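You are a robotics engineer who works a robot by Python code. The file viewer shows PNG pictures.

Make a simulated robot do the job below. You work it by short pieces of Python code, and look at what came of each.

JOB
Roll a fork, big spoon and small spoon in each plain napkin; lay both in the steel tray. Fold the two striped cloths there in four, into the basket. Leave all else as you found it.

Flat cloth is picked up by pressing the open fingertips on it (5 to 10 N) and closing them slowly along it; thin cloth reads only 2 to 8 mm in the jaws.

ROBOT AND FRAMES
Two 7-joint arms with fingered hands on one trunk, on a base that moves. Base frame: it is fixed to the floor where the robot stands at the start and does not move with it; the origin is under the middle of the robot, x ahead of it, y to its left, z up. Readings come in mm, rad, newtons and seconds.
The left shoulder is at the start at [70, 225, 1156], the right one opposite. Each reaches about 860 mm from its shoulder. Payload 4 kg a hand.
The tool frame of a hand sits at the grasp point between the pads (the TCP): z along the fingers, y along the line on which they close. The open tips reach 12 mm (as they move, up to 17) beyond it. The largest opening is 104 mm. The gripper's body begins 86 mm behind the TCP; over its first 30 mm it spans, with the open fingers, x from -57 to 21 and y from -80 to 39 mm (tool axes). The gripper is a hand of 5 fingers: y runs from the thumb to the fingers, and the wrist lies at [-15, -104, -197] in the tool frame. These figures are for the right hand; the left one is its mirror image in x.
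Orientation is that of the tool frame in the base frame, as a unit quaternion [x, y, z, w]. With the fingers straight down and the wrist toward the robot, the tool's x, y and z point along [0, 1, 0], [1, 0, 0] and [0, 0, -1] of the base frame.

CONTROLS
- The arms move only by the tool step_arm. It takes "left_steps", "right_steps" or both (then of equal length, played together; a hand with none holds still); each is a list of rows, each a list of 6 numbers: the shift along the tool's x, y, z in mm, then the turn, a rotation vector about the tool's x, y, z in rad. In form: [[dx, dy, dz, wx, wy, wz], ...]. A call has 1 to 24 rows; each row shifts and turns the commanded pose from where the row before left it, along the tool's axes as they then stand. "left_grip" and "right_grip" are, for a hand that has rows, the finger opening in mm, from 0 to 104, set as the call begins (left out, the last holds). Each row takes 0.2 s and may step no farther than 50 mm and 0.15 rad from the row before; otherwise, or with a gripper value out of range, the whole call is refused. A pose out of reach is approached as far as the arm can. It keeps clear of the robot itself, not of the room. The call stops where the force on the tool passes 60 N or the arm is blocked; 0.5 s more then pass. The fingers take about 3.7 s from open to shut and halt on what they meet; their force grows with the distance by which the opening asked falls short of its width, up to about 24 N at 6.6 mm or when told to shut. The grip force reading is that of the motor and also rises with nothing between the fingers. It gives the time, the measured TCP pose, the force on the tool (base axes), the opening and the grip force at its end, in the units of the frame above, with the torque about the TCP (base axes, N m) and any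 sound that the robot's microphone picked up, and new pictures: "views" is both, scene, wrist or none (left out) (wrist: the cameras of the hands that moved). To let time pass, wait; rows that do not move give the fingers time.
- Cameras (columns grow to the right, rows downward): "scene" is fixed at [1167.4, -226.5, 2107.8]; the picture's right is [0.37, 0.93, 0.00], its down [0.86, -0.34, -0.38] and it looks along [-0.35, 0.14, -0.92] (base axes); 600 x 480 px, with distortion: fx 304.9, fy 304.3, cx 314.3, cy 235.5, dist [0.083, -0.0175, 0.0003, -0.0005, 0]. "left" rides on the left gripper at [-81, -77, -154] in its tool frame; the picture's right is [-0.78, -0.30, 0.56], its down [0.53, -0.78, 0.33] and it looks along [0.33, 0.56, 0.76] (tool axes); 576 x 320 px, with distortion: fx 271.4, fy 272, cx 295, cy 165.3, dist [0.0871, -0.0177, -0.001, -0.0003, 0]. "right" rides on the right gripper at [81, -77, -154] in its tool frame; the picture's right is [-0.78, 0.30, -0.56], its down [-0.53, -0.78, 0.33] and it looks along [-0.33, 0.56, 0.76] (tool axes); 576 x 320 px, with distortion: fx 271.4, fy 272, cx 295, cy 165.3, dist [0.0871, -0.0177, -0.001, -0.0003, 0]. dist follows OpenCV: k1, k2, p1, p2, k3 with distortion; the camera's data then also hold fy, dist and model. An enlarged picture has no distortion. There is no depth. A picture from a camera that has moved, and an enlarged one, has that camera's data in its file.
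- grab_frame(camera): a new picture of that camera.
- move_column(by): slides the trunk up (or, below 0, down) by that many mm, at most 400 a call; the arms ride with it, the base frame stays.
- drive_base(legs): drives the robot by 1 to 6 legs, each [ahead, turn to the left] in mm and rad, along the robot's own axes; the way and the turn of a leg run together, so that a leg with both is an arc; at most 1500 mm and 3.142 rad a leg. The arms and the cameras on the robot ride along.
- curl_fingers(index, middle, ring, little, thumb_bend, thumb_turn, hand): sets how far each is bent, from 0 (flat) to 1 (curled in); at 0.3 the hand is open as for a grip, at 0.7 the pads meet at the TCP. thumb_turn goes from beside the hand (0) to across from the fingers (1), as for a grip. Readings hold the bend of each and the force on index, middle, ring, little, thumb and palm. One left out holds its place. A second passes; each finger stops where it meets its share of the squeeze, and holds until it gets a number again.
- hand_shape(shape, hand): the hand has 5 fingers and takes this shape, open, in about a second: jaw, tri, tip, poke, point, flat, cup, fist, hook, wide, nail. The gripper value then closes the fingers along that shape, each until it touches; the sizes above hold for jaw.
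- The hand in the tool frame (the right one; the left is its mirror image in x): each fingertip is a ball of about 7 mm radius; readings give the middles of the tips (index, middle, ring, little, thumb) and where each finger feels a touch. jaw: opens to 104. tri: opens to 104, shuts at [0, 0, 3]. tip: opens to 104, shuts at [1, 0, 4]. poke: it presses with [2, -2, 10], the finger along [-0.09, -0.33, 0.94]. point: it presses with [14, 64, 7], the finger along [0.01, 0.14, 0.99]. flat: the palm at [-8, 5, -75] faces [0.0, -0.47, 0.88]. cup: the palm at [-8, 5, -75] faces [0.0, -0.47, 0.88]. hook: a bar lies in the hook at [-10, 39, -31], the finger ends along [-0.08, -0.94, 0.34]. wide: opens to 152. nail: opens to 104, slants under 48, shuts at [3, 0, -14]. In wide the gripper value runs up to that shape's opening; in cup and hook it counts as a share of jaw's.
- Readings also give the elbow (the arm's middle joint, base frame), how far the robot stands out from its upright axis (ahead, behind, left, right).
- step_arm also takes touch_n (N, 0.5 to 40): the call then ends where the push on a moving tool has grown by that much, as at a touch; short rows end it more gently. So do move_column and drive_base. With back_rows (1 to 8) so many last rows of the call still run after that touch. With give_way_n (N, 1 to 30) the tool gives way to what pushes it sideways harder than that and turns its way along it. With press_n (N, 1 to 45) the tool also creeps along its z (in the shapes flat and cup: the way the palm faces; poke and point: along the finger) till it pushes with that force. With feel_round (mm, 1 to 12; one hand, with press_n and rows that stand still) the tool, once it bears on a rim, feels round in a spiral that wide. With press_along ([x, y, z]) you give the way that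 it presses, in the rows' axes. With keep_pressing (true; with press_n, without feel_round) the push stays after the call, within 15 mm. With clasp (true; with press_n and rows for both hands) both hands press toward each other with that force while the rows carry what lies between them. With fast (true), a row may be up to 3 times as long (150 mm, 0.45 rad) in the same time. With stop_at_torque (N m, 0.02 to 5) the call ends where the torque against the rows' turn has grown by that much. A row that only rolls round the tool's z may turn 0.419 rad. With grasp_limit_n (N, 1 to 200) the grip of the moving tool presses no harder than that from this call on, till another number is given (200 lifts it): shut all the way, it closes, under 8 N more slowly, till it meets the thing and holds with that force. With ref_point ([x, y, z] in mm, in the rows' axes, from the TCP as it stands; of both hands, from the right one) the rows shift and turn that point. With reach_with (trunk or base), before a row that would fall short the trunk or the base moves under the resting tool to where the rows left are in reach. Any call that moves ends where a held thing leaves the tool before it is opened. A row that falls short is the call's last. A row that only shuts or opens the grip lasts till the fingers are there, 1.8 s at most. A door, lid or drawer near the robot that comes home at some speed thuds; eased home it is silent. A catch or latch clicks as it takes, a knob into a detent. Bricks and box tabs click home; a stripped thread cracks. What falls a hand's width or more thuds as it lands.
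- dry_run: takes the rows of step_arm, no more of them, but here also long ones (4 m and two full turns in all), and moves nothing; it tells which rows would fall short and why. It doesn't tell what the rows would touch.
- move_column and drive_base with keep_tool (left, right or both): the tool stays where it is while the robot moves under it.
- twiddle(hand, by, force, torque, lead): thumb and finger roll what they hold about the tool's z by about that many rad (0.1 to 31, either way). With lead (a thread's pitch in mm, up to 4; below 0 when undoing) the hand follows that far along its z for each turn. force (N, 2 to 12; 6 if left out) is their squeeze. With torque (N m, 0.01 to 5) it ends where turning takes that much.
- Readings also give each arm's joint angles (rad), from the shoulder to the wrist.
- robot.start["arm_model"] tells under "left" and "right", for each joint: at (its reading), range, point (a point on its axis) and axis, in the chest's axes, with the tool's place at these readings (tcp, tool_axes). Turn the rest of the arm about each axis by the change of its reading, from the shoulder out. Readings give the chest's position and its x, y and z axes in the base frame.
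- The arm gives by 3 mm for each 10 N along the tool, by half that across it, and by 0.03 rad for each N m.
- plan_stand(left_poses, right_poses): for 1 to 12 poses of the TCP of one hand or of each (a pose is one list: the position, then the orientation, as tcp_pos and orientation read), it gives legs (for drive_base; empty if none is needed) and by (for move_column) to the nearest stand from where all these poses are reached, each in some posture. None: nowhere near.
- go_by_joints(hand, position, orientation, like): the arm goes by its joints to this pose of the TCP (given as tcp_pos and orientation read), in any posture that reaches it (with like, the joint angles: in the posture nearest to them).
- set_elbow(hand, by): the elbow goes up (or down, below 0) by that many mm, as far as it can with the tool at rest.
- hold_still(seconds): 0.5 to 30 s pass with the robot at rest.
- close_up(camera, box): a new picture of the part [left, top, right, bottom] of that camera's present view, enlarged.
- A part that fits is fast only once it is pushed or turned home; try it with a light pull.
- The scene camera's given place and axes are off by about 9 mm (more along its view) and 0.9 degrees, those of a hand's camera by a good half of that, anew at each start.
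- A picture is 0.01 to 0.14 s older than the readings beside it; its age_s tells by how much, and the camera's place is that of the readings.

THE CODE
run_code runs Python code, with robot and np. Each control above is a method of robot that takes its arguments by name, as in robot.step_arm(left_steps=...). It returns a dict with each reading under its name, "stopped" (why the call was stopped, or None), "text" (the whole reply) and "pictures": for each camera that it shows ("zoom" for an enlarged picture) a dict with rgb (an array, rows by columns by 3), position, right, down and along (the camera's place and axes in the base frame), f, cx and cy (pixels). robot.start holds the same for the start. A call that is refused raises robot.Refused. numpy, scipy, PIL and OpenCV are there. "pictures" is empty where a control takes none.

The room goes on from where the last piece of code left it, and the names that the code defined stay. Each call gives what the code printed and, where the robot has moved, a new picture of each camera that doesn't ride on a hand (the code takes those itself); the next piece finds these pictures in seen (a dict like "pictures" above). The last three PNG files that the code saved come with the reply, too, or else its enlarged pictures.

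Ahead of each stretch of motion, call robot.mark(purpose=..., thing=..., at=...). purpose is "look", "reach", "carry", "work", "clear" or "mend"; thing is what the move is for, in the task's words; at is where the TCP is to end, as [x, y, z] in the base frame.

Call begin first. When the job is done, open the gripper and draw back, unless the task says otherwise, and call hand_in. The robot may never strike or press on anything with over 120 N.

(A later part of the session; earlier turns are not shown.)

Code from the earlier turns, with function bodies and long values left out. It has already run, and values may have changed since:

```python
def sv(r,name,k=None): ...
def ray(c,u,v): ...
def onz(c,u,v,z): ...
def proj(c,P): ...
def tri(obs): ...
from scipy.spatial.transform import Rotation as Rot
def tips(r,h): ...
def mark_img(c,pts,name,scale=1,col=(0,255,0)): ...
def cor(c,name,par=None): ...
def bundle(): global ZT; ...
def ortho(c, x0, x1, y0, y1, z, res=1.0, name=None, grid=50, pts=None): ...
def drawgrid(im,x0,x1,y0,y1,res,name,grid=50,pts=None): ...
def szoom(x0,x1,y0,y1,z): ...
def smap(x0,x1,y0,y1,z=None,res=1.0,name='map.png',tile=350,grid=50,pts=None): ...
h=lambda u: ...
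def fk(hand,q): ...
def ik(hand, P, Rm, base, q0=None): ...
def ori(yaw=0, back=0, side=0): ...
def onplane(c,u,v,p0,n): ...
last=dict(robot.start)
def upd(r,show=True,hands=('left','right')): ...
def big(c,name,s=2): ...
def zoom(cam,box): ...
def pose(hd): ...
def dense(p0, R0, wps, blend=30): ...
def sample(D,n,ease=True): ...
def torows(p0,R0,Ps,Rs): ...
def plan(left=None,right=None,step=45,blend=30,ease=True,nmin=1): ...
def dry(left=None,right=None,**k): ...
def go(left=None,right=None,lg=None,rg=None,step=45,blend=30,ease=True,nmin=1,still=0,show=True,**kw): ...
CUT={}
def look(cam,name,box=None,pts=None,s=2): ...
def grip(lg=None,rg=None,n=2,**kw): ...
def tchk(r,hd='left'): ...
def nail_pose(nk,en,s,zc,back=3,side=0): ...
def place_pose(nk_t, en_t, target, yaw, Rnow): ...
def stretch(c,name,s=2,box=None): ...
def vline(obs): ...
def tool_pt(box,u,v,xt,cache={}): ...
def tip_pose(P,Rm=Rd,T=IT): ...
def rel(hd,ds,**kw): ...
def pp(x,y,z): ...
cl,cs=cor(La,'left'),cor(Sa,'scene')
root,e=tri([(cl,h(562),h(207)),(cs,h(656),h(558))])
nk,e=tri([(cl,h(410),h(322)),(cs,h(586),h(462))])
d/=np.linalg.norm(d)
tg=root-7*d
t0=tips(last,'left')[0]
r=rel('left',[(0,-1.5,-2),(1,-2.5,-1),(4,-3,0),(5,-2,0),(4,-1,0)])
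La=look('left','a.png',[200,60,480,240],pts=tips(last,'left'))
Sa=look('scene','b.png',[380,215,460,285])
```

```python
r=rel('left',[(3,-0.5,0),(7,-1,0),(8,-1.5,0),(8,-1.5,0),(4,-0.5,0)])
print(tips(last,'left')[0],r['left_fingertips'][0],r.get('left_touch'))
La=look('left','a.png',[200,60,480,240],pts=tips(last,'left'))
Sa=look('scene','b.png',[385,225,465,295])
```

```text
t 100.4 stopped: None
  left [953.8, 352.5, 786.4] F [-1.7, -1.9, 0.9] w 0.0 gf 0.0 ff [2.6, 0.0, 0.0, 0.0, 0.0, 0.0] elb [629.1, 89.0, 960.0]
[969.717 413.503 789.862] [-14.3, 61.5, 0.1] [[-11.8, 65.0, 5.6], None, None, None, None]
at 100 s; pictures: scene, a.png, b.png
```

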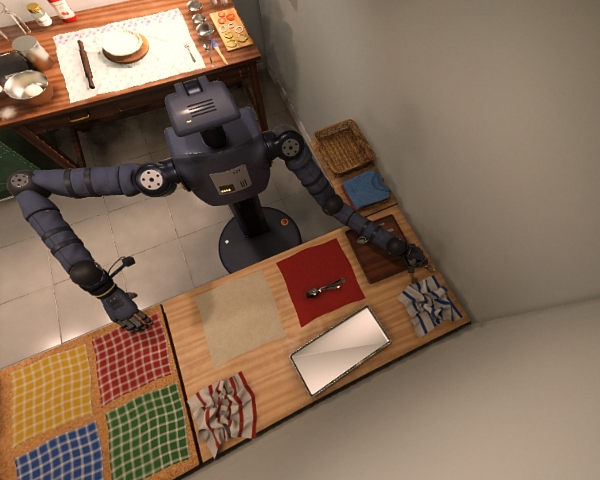

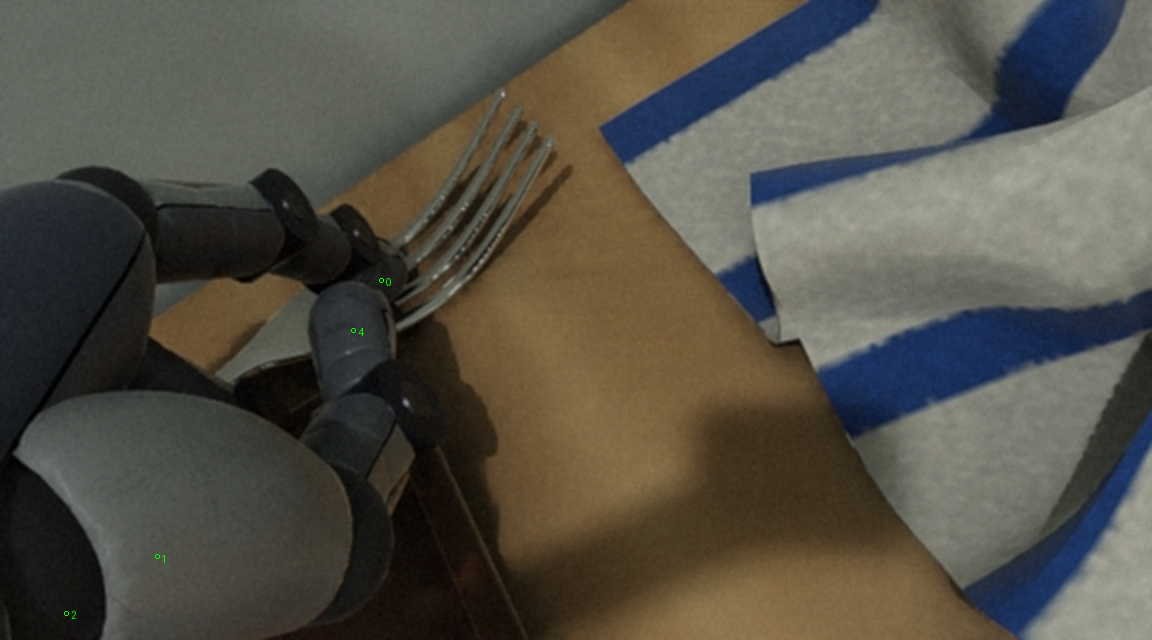

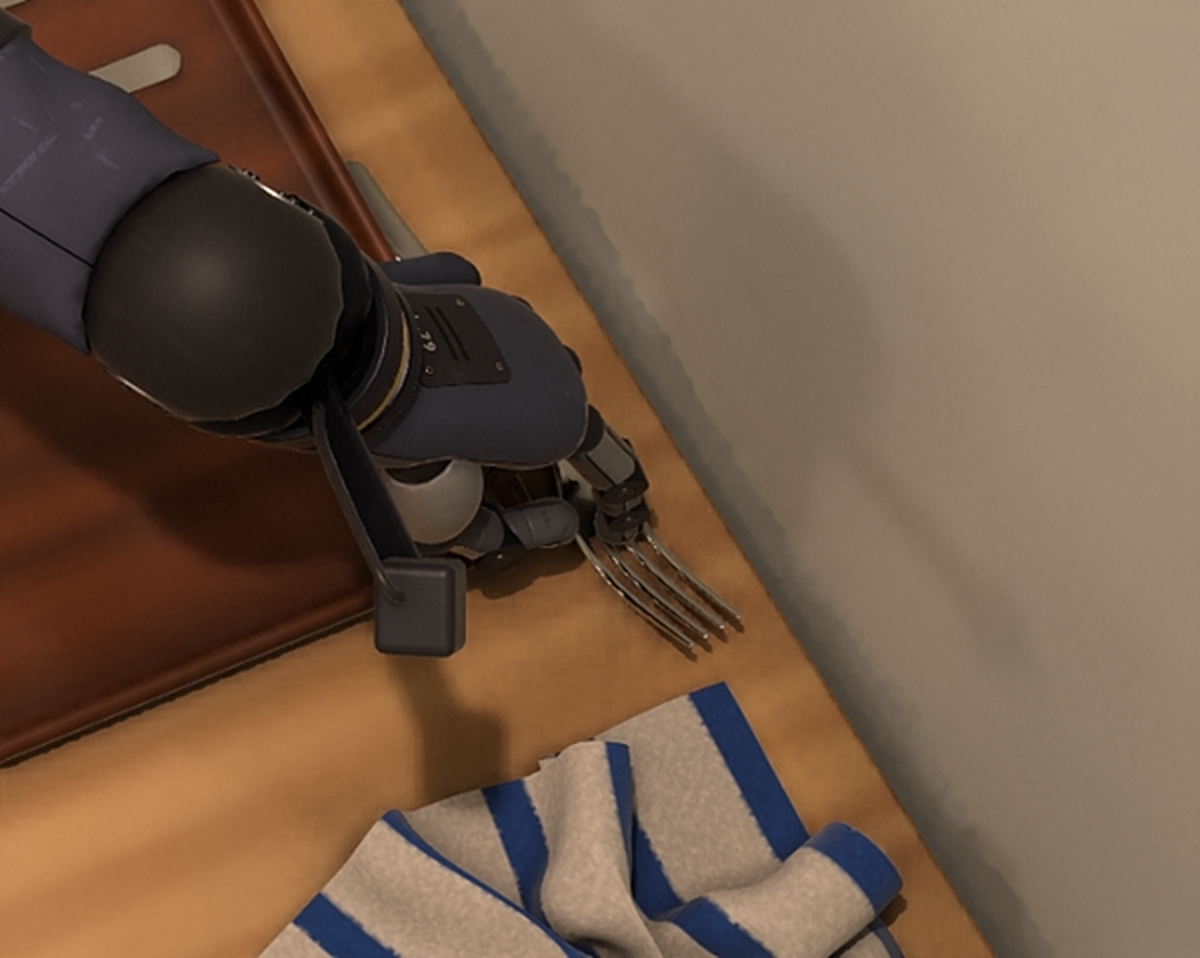

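```python
r=rel('left',[(4,0,0),(9,-0.5,0),(11,-0.5,0),(11,-0.5,0),(11,-0.5,0),(9,0,0),(6,0,0.5),(3,0,0.5)])
print(tips(last,'left')[0],r['left_fingertips'][0],r.get('left_touch'))
La=look('left','a.png',[200,60,480,240],pts=tips(last,'left'))
Sa=look('scene','b.png',[385,225,475,305])
```

```text
t 102.4 stopped: None
  left [1017.9, 350.1, 787.2] F [-1.5, -0.8, 2.4] w 95.9 gf 0.0 ff [2.4, 0.0, 0.0, 0.0, 0.1, 0.0] elb [691.0, 96.0, 1018.0]
[1033.817  411.103  790.662] [-14.3, 61.5, 0.1] [[-11.5, 63.9, 6.2], None, None, None, None]
at 102 s; pictures: scene, a.png, b.png
```

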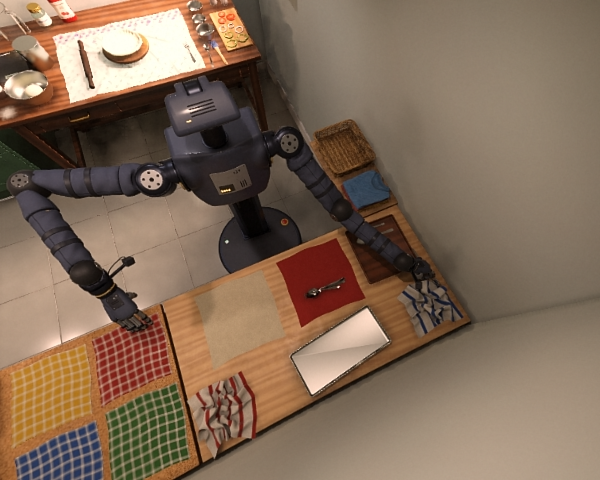

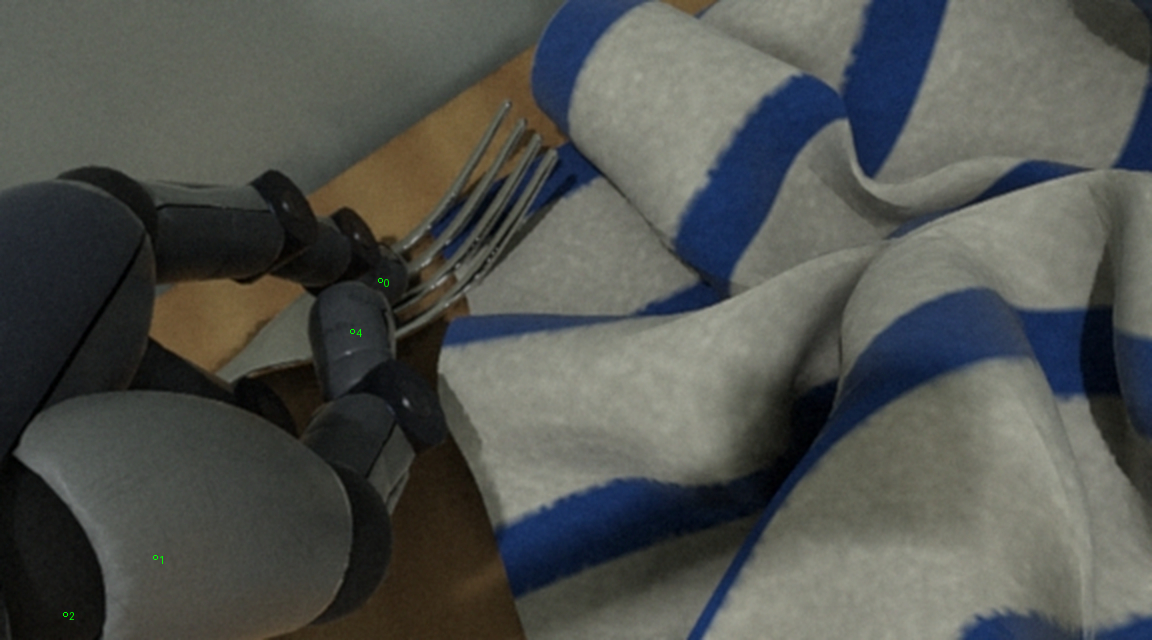

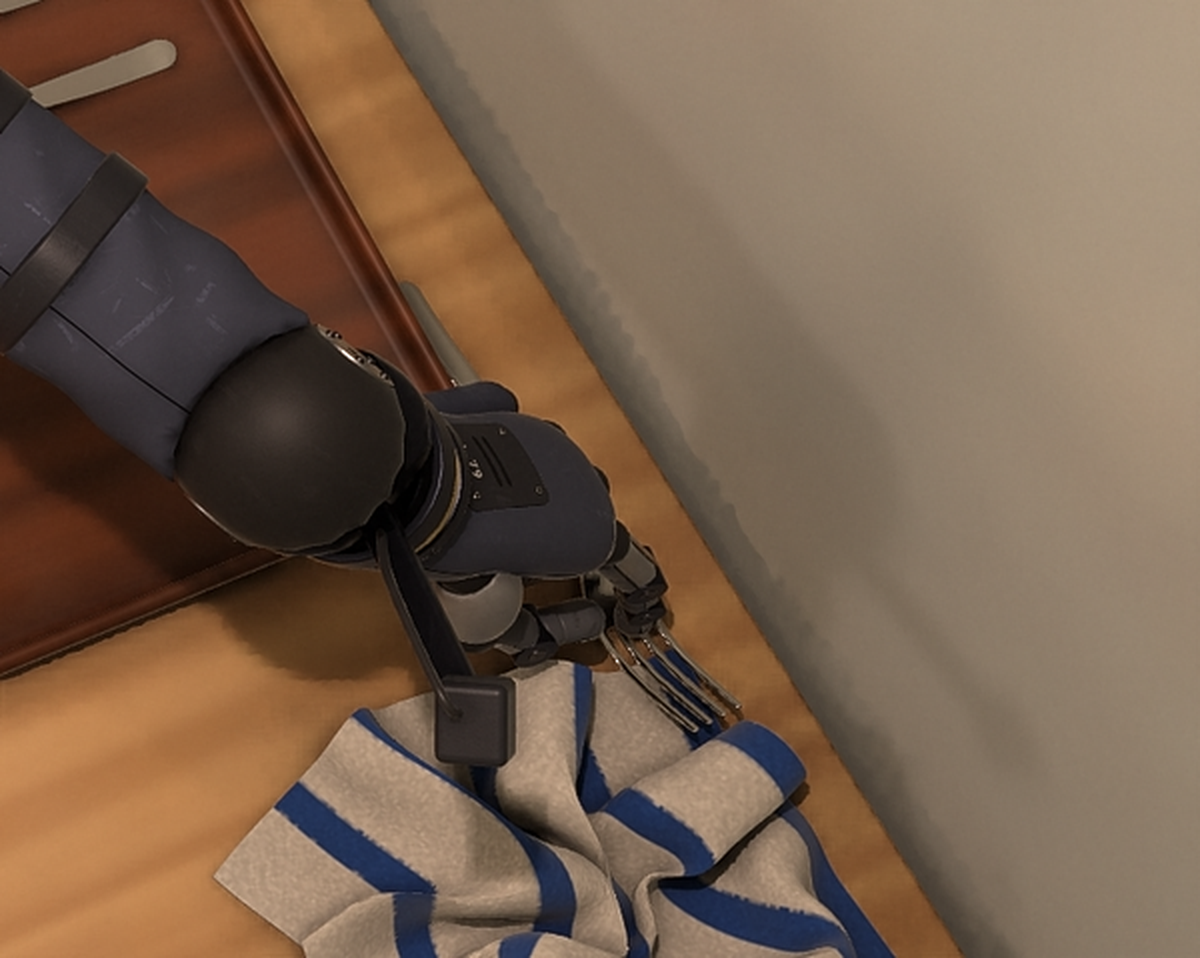

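```python
robot.mark(purpose='reach',thing='fork by the wall',at=[979,410,778])
Rg=ori(94,3,-6)
p,_=pose('left')
r=go(left=[(p+[0,0,30],None),((985,375,840),Rg)],step=25,blend=15,show=False)
upd(robot.hand_shape(shape='nail',hand='left'),False)
r=go(left=[((981,385,825),Rg)],lg=17,step=10,still=12)
print(r['left_fingertips'])
La=look('left','a.png',[180,80,500,310],pts=tips(last,'left'))
Sa=look('scene','b.png',[385,225,475,305])
```

```text
t 107.8 stopped: None
  left [981.1, 385.5, 824.8] F [0.9, -1.5, -1.1] w 17.6 gf 0.1 ff [0.1, 0.0, 0.0, 0.0, 0.0, 0.0] elb [686.0, 109.0, 1022.0]
[[-2.7, 16.3, -14.3], [9.1, -4.0, -47.4], [25.6, -7.1, -56.0], [35.5, -8.2, -62.3], [-2.5, -18.2, -15.0]]
at 108 s; pictures: scene, a.png, b.png
```

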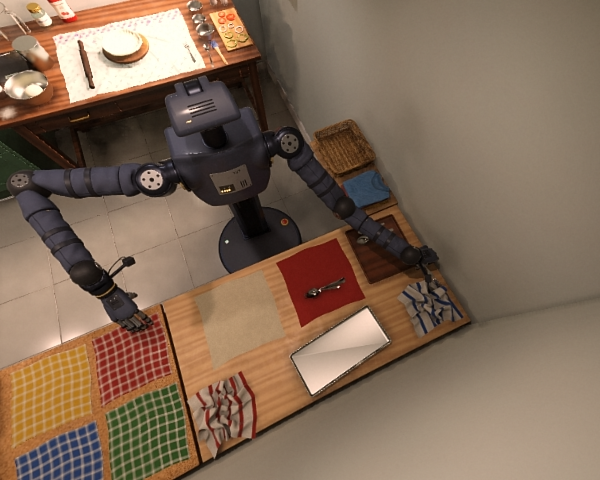

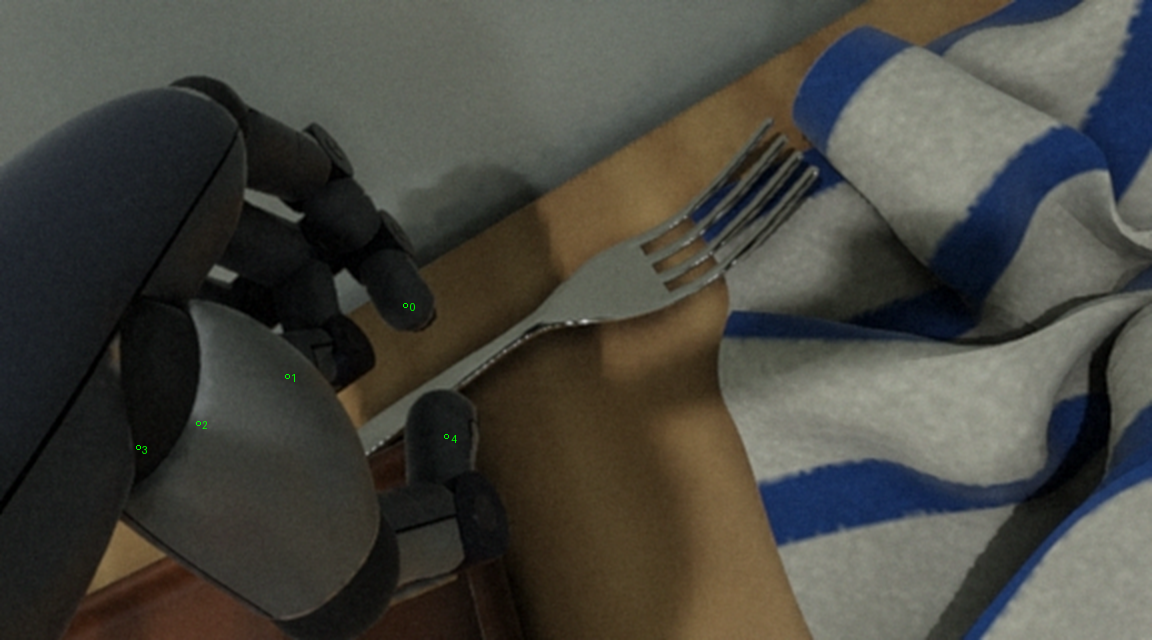

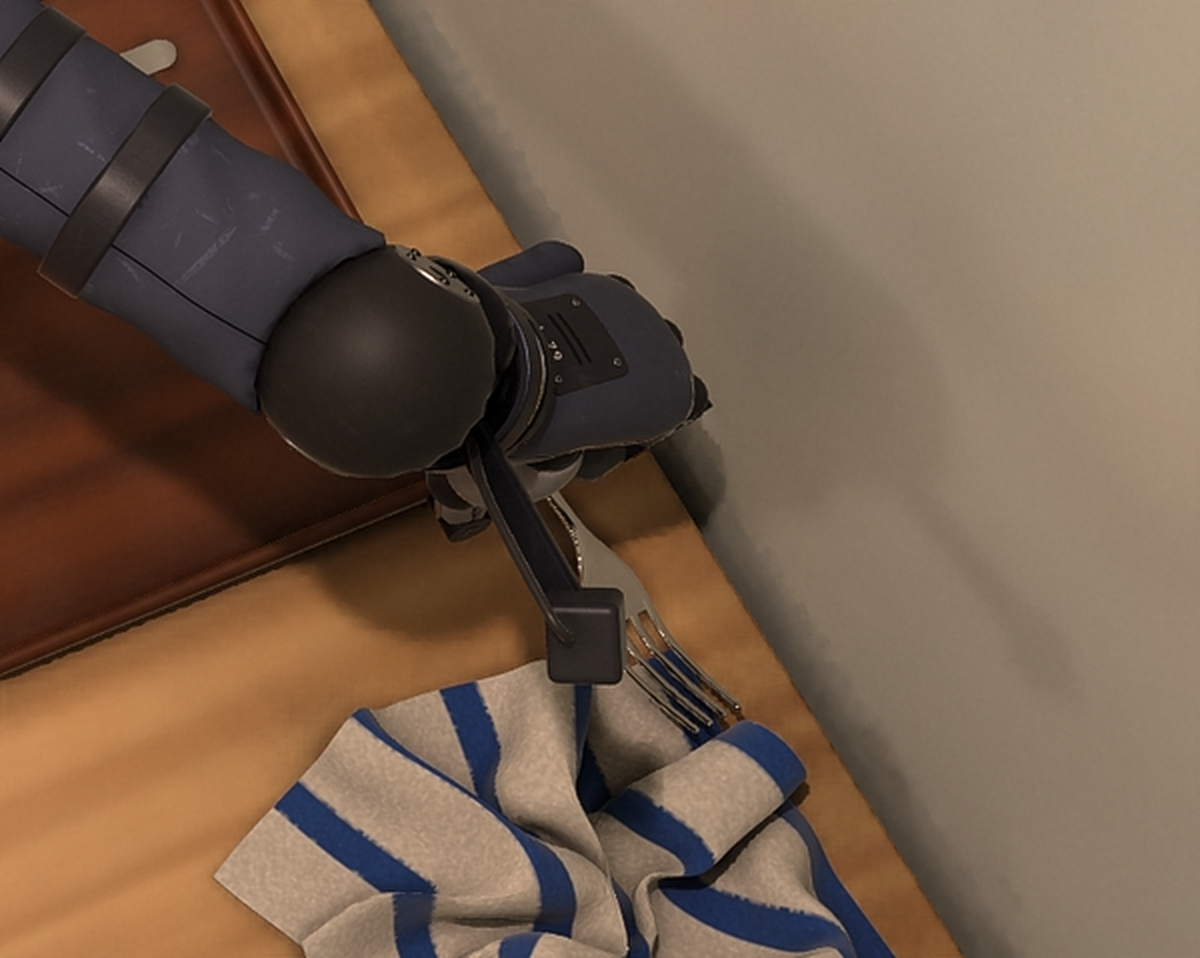

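```python
cl,cs=cor(La,'left'),cor(Sa,'scene')
print(tri([(cl,h(533),h(320)),(cs,h(576),h(526))]),tri([(cl,h(652),h(265)),(cs,h(636),h(617))]))
nk=onz(cl,h(533),h(320),792.5);e2=onz(cl,h(366),h(440),787.5);print(nk,e2,onz(cs,h(576),h(526),792.5))
print('tray corner',onz(cl,h(485),h(565),793),onz(cl,h(515),h(625),793))
MID=np.array([-2.8,-1.3,-14.8])
g,Rm=nail_pose(nk,e2,14,793.8,back=2,side=-6);print(g,g+Rm@np.array([-2.5,-40,-22.7]),g+Rm@np.array([-2.5,53,-42]))
r=go(left=[([g[0],g[1],805],Rm),(g,Rm)],step=16,blend=12)
print(tips(last,'left')[[0,4]],r.get('left_touch'))
La=look('left','a.png',[220,110,400,250],pts=np.r_[tips(last,'left'),[nk]])
```

```text
(array([991.824, 415.854, 778.701]), [0.9373943141165969, 0.9373943141166]) (array([1027.52 ,  436.5  ,  742.292]), [0.7814588142772187, 0.7814588142775328])
[996.165 409.099 792.5  ] [931.615 399.325 787.5  ] [993.259 408.302 792.5  ]
tray corner [963.928 350.845 793.   ] [968.071 335.405 793.   ]
[980.821 408.612 778.842] [987.183 368.343 800.277] [971.04  459.22  822.688]
t 108.9 stopped: None
  left [979.8, 407.5, 797.1] F [-0.5, -1.6, -0.9] w 17.6 gf 0.1 ff [0.0, 0.0, 0.0, 0.0, 0.1, 0.0] elb [716.0, 131.0, 1088.0]
[[978.516 423.321 812.117]
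 [983.607 389.193 811.69 ]] None
at 109 s; pictures: scene, a.png
```

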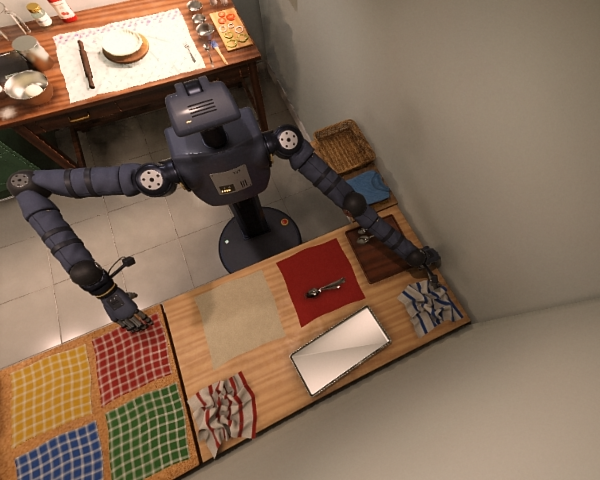

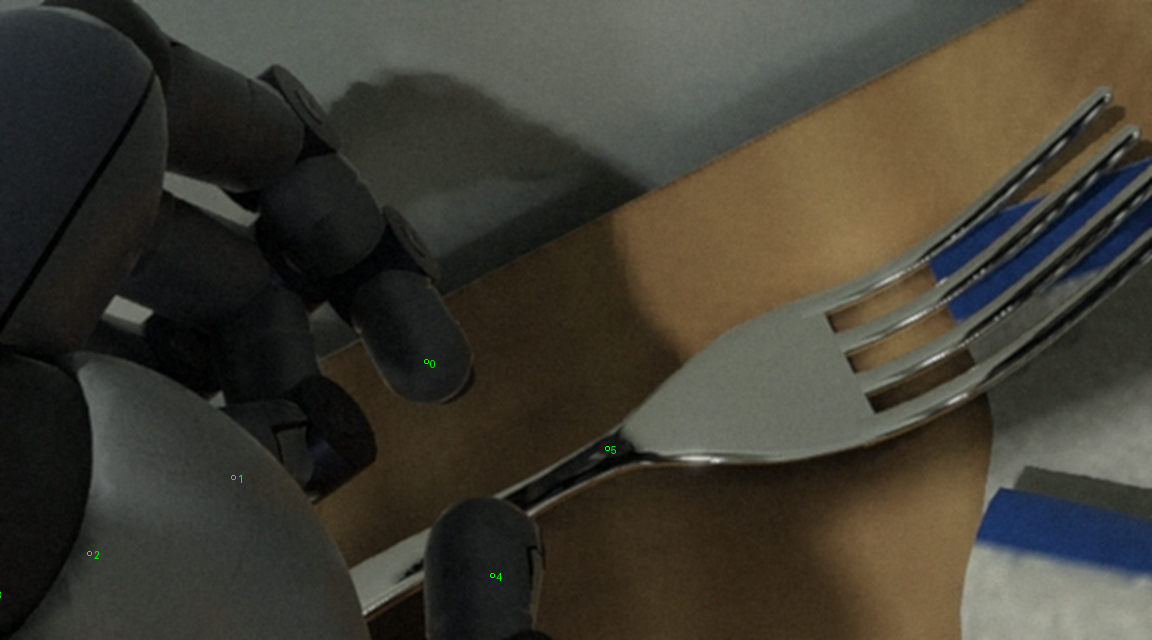

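```python
r=upd(robot.move_column(by=-50,keep_tool='left'));print(r['text'][-600:])
print(pose('left')[0])
```

```text
t 110.4 stopped: None
  left [979.4, 407.4, 796.7] F [-0.4, -0.5, -0.8] w 17.6 gf 0.0 ff [0.0, 0.0, 0.0, 0.0, 0.0, 0.0] elb [701.0, 124.0, 1005.0]
  right [800.5, -690.0, 950.5] F [-0.2, 1.3, 0.1] w 103.6 gf 0.1 ff [0.0, 0.1, 0.1, 0.1, 0.0, 0.0] elb [410.0, -810.1, 1214.0]
_force: 0.1
right_shape: jaw
right_bend: [0.3, 0.3, 0.3, 0.3, 0.3, 0.97]
right_finger forces: [0.0, 0.1, 0.1, 0.1, 0.0, 0.0]
right_fingertips: [[5.9, 58.4, 2.7], [-11.0, 59.4, 4.2], [-28.0, 59.5, 0.2], [-43.5, 56.7, -19.2], [-0.1, -59.2, 2.1]]
right_joint angles: [1.019, 1.869, -1.199, 2.155, 1.555, -0.707, 0.098]
right_elbow: [410.0, -810.1, 1214.0]
trunk travel left (down, up): [-661.0, 279.0]
robot x, y, heading: [392.2, -265.2, 0.015]
stands out: [620.0, 270.0, 720.0, 610.0]
chest position: [395.6, -263.9, 1165.9]
chest axes: [[0.9999, 0.0142, 0.0], [-0.0142, 0.9999, 0.0], [0.0, 0.0, 1.0]]
[979.4 407.4 796.7]
at 110 s; pictures: scene
```

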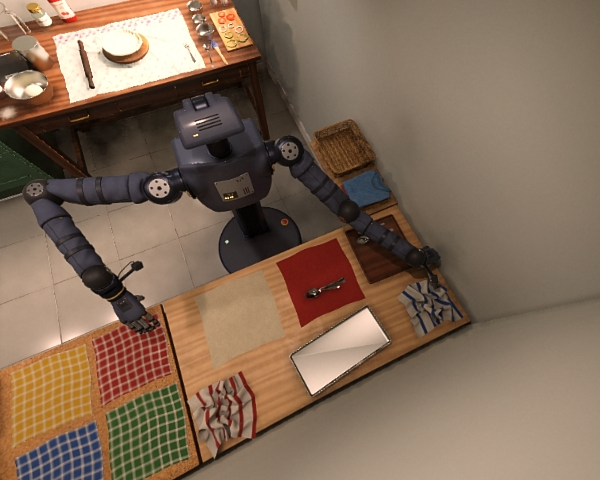

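```python
cl=cor(La,'left')
nk=onz(cl,h(622),h(443),792.5);e2=onz(cl,h(355),h(595),788.8);print(nk,e2)
g,Rm=nail_pose(nk,e2,16,793.8,back=2,side=-6);print(g)
r=go(left=[(g,Rm)],step=8)
print(tips(last,'left')[[0,4]],r.get('left_touch'))
La=look('left','a.png',[220,110,400,250],pts=np.r_[tips(last,'left'),[nk]])
```

```text
[998.626 409.064 792.5  ] [946.861 402.069 788.8  ]
[981.295 408.555 778.842]
t 111.7 stopped: None
  left [981.6, 408.5, 778.5] F [-0.3, -0.7, -0.8] w 17.6 gf 0.1 ff [0.0, 0.0, 0.1, 0.1, 0.1, 0.1] elb [703.0, 125.0, 1008.0]
[[980.544 424.234 793.626]
 [985.102 390.035 792.967]] None
at 112 s; pictures: scene, a.png
```

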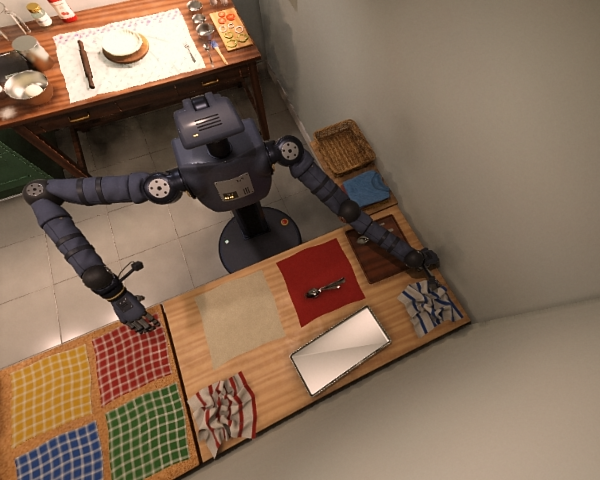

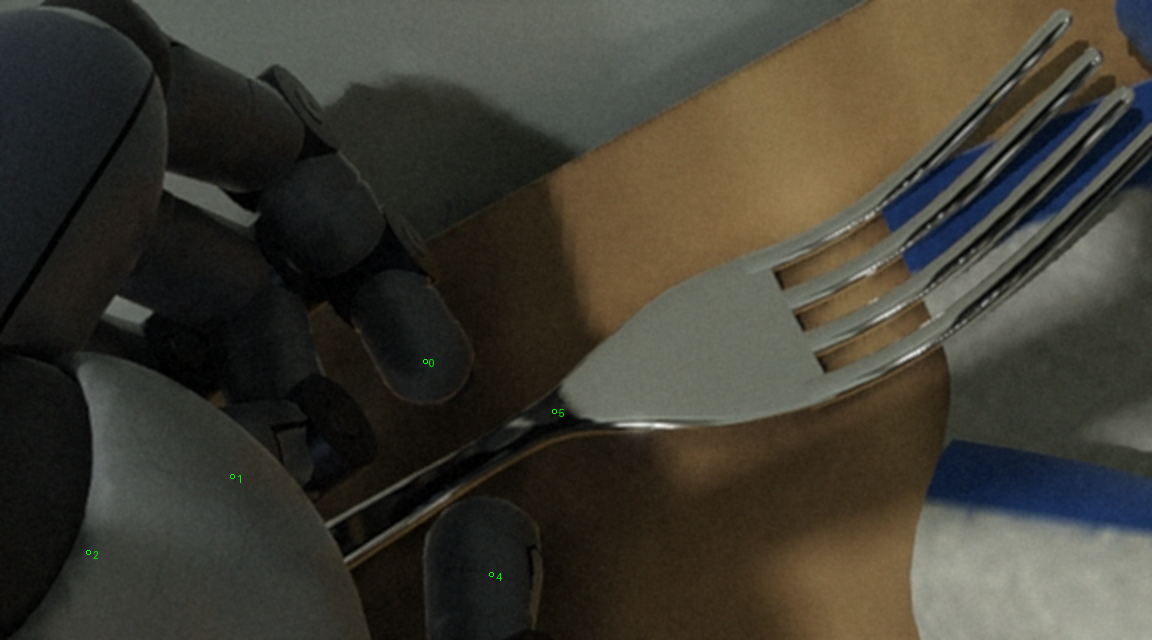

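```python
r=grip(lg=0,n=3,grasp_limit_n=7);print(r['left_fingertips'],r.get('left_touch'))
if r.get('left_touch') and r['left_touch'][0] and r['left_touch'][4]:
    robot.mark(purpose='carry',thing='fork by the wall',at=[945,-420,780])
    p,_=pose('left')
    r=go(left=[(p+[0,0,22],None),(p+[-5,-6,40],None)],step=9,blend=8);print(r['left_fingertips'],r.get('left_touch'))
La=look('left','a.png',[180,60,540,310],pts=tips(last,'left'))
Sa=look('scene','b.png',[385,225,475,305])
```

```text
t 113.4 stopped: None
  left [981.6, 408.6, 779.8] F [0.4, -0.8, 1.3] w 2.2 gf 5.5 ff [5.2, 0.0, 0.0, 0.0, 3.8, 0.0] elb [703.0, 125.0, 1008.0]
[[-4.3, 5.7, -14.3], [9.3, -4.4, -53.7], [24.6, -5.7, -61.6], [35.5, -7.2, -66.7], [-2.1, -9.5, -15.8]] [[-3.2, 0.2, -10.1], None, None, None, [-2.1, -4.9, -10.7]]
t 115.1 stopped: None
  left [976.4, 402.6, 818.5] F [0.0, -2.9, -1.4] w 0.9 gf 6.7 ff [6.4, 0.0, 0.0, 0.0, 6.0, 0.1] elb [694.0, 121.0, 992.0]
[[-4.3, 5.7, -14.3], [8.9, -2.1, -58.8], [25.4, -4.0, -64.9], [37.1, -4.8, -69.3], [-2.6, -9.8, -14.7]] [[-3.7, 1.6, -8.4], None, None, None, [-3.3, -5.8, -9.7]]
at 115 s; pictures: scene, a.png, b.png
```

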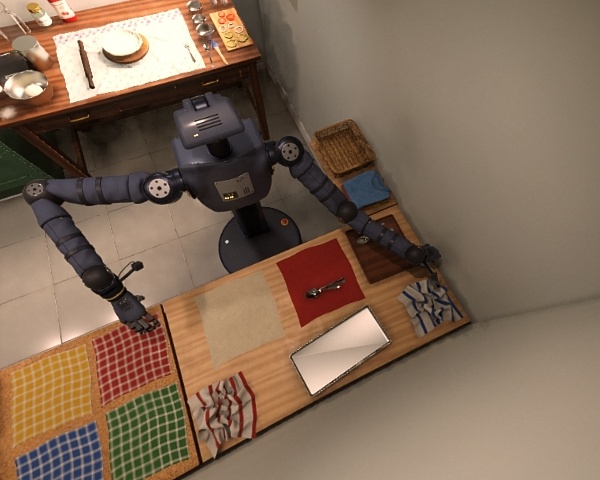

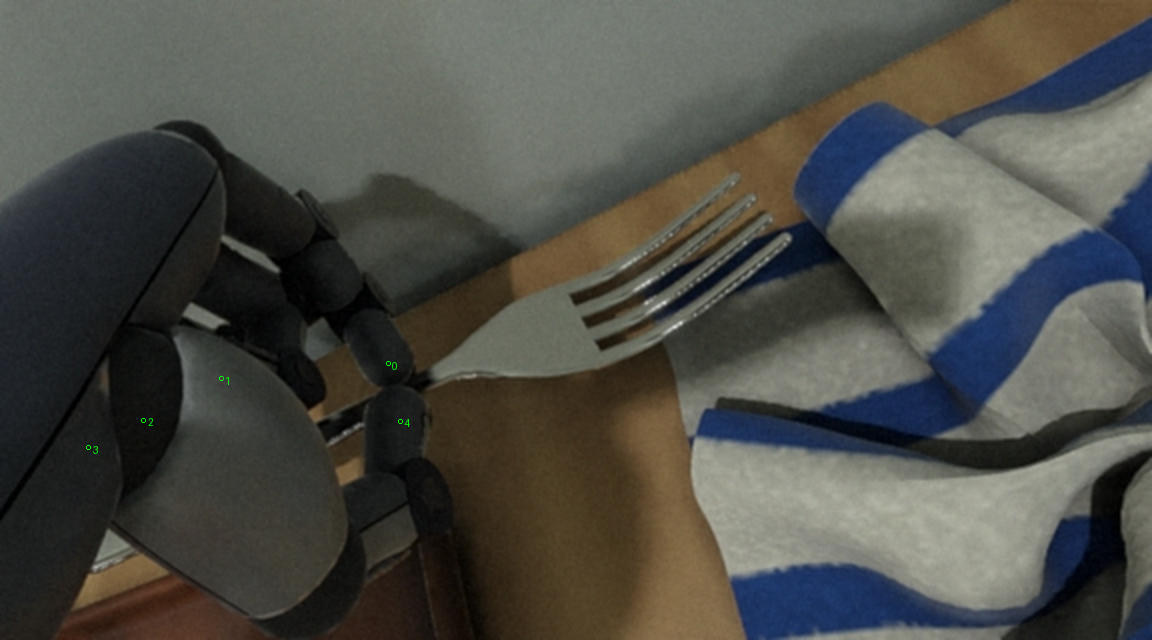

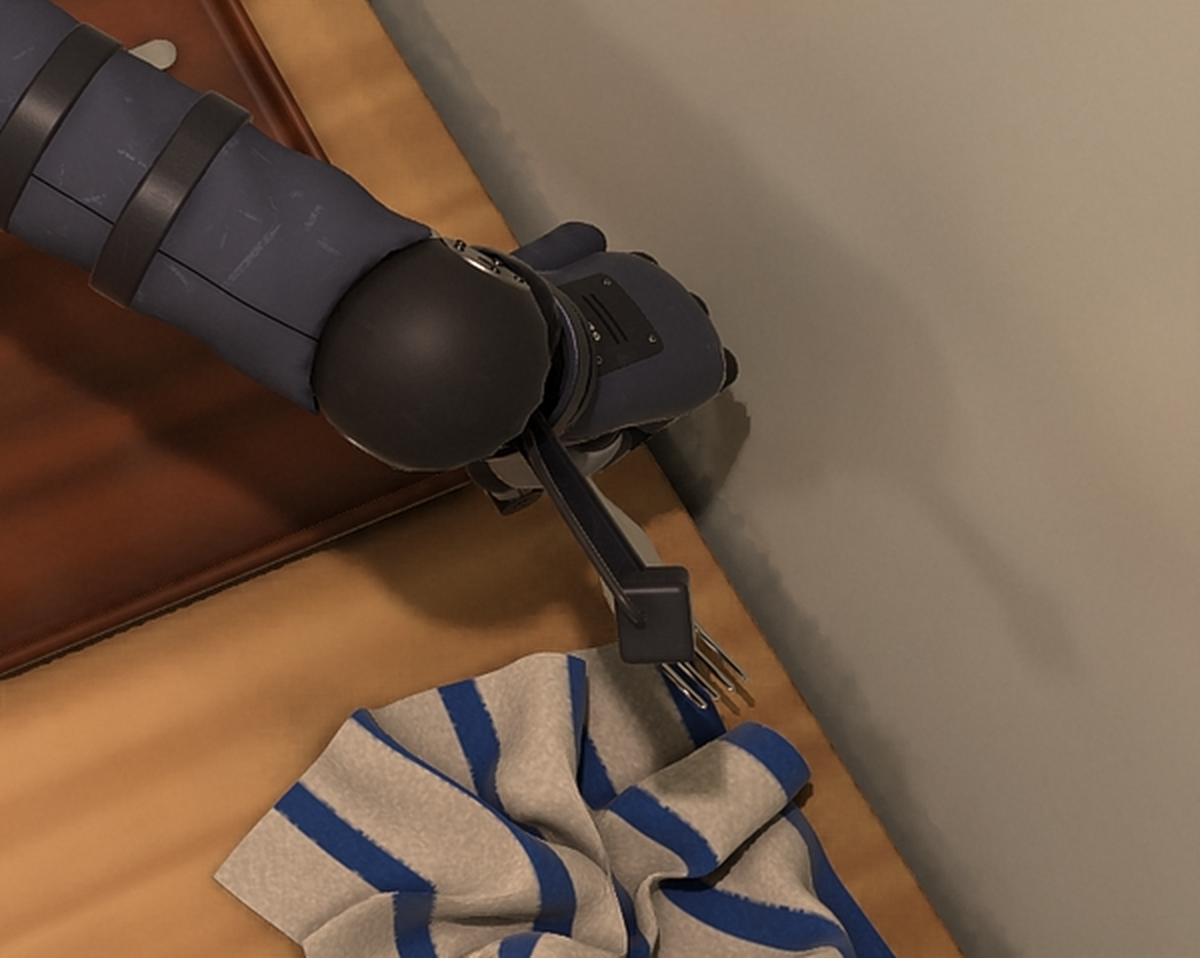

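```python
p,Rm=pose('left')
way=[((965,330,852),Rm),((935,60,860),ori(10,2,-3)),((945,-420,850),ori(3,2,0)),((945,-420,812),None)]
dry(left=way+[((945,-420,780),None)])
r=go(left=way,step=30,blend=50);print(r['left_fingertips'],r.get('left_touch'))
La=look('left','a.png',[180,60,540,310],pts=tips(last,'left'))
Sa=look('scene','b.png',[195,280,295,360])
```

```text
28 rows; every row is in reach
left fingertips at the last pose, as now bent (base frame): [[949.0, -424.0, 800.0], [939.0, -411.0, 843.0], [936.0, -395.0, 850.0], [933.0, -383.0, 855.0], [933.0, -423.0, 800.0]]
t 124.0 stopped: None
  left [943.9, -420.3, 816.6] F [-1.1, -0.6, 0.9] w 0.7 gf 7.2 ff [9.3, 0.0, 0.1, 0.0, 6.5, 0.0] elb [739.0, -113.0, 1001.0]
[[-3.3, 5.1, -13.7], [8.9, -2.1, -58.8], [25.4, -4.0, -64.9], [37.0, -6.3, -70.5], [-2.7, -10.8, -14.7]] [[-4.3, 0.4, -9.1], None, None, None, [-3.2, -6.4, -8.4]]
at 124 s; pictures: scene, a.png, b.png
```

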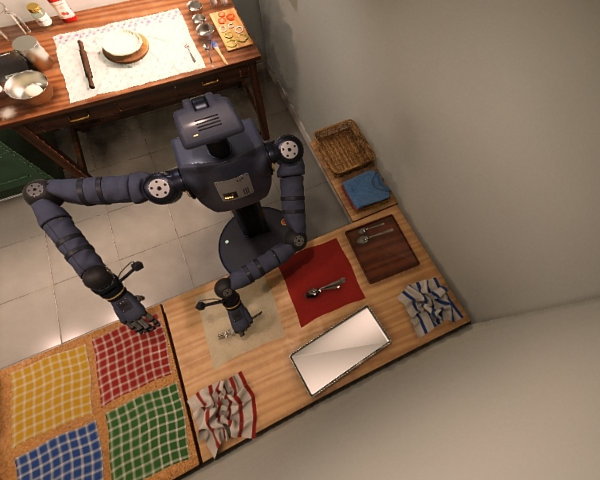

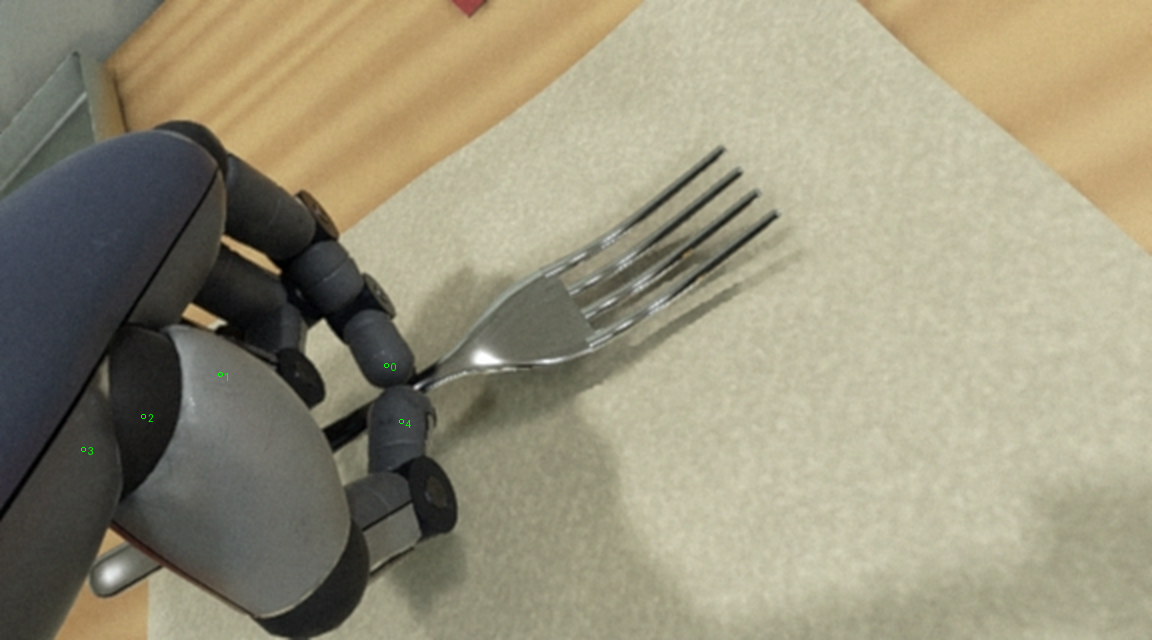

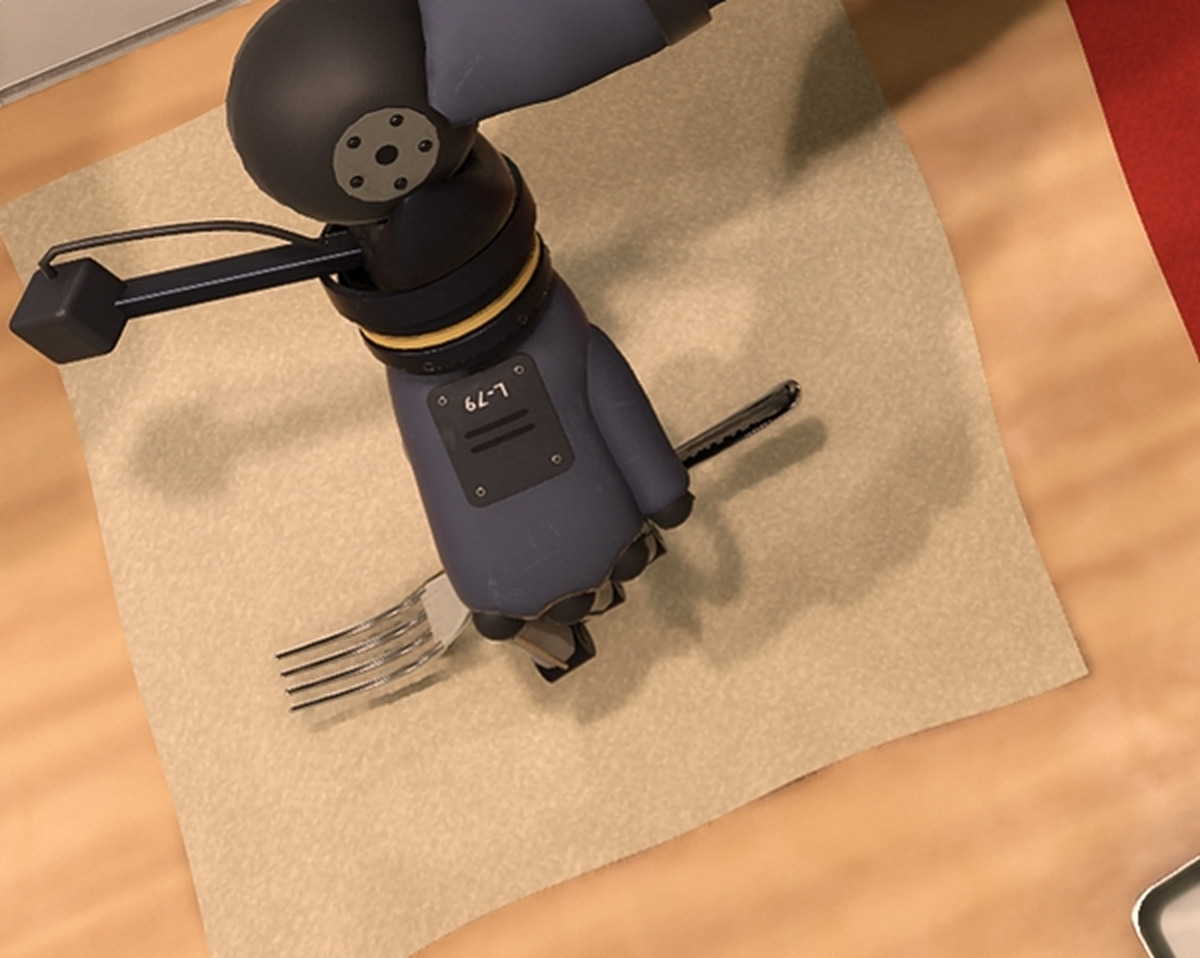

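```python
cl,cs=cor(La,'left'),cor(Sa,'scene')
p,Rm=pose('left')
pts=[tri([(cl,h(a_),h(b_)),(cs,h(c_),h(d_))]) for a_,b_,c_,d_ in [(722,148,291,710),(778,212,277,657),(92,590,798,385)]]
for P_,e in pts: print(P_,e,'tool',Rm.T@(P_-p))
T_=Rm.T@((pts[0][0]+pts[1][0])/2-p);E_=Rm.T@(pts[2][0]-p);G_=np.array([-3.7,-3,-9])
print('pinch',p+Rm@G_)
```

```text
[ 962.356 -515.715  816.171] [0.7983825071691615, 0.7983825071693385] tool [-96.262  13.265   1.6  ]
[ 943.675 -517.575  810.801] [1.1906953682728092, 1.1906953682728276] tool [-97.082  -5.687   6.232]
[ 925.535 -326.197  844.831] [0.02195914169636191, 0.021959141696130505] tool [ 94.76  -12.149 -29.369]
pinch [ 940.748 -424.115  825.499]
at 124 s; pictures: none, as the robot has not moved
```

```python
Rn=Rot.from_euler('z',-5.5,degrees=True).as_matrix()@Rot.from_euler('y',7,degrees=True).as_matrix()@Rot.from_euler('x',-12.5,degrees=True).as_matrix()@Rm
g=np.array([945,-421,793.5])-Rn@G_
print(g,g+Rn@T_,g+Rn@E_)
r=go(left=[(g+[0,0,12],Rn),(g,Rn)],step=16,blend=8);print(r['left_fingertips'],r.get('left_touch'))
print(pose('left')[0]-g)
La=look('left','a.png',[180,60,540,310],pts=tips(last,'left'))
```

```text
[ 947.133 -419.399  783.673] [ 949.219 -514.774  800.242] [ 939.252 -320.204  793.051]
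t 125.7 stopped: None
  left [947.3, -418.6, 783.3] F [-0.1, -0.9, 0.1] w 0.7 gf 6.7 ff [11.1, 0.0, 0.0, 0.1, 6.4, 0.0] elb [755.0, -69.0, 1015.0]
[[-3.3, 5.1, -13.7], [8.9, -2.1, -58.8], [25.4, -4.0, -64.9], [37.0, -6.3, -70.5], [-2.7, -10.8, -14.7]] [[-2.3, -0.1, -10.0], None, None, None, [-2.5, -5.9, -9.4]]
[ 0.167  0.799 -0.373]
at 126 s; pictures: scene, a.png
```

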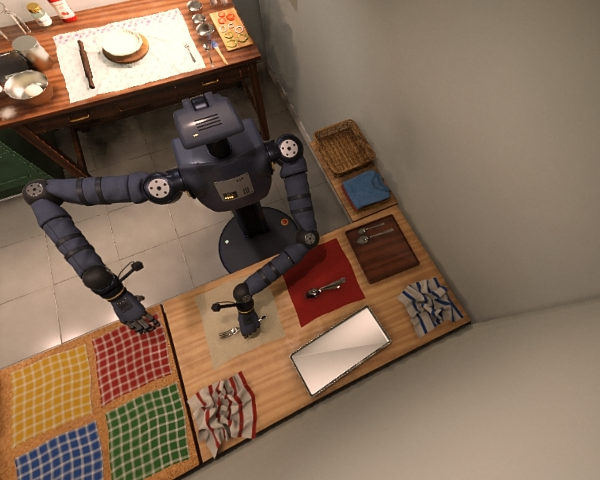

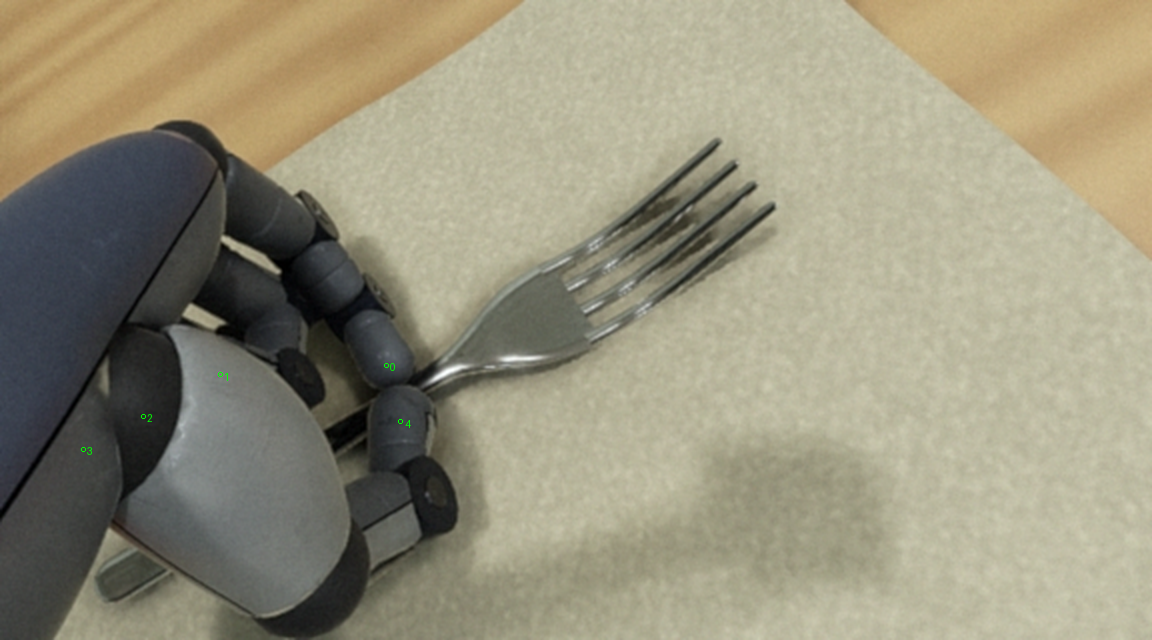

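```python
robot.mark(purpose='clear',thing='fork',at=[945,-420,830])
r=grip(lg=18,n=1)
MID=np.array([-2.6,-1.5,-15.0])
g,Rm=nail_pose(*CUT['big1'],10,803.6,back=0);print(g)
robot.mark(purpose='reach',thing='big spoon',at=g.round().tolist())
p,_=pose('left')
r=go(left=[(p+[0,0,60],None),((880,-60,865),ori(2,0,0)),([g[0],g[1],850],Rm),([g[0],g[1],812],Rm)],step=48,blend=45)
print(tips(last,'left')[[0,4]])
La=look('left','a.png',[180,80,500,310],pts=np.r_[tips(last,'left'),CUT['big1'],CUT['small1']])
Sa=look('scene','b.png',[205,295,280,355])
```

```text
t 127.2 stopped: None
  left [947.3, -418.7, 783.7] F [-0.1, -1.0, 0.3] w 18.5 gf 0.1 ff [0.1, 0.0, 0.0, 0.1, 0.0, 0.0] elb [755.0, -69.0, 1015.0]
[771.034 243.008 788.6  ]
t 131.7 stopped: None
  left [767.2, 241.4, 810.9] F [0.6, -0.8, -0.9] w 18.5 gf 0.0 ff [0.0, 0.1, 0.1, 0.0, 0.0, 0.0] elb [415.0, 288.0, 1194.0]
[[783.375 238.942 824.242]
 [749.944 239.222 826.289]]
at 132 s; pictures: scene, a.png, b.png
```

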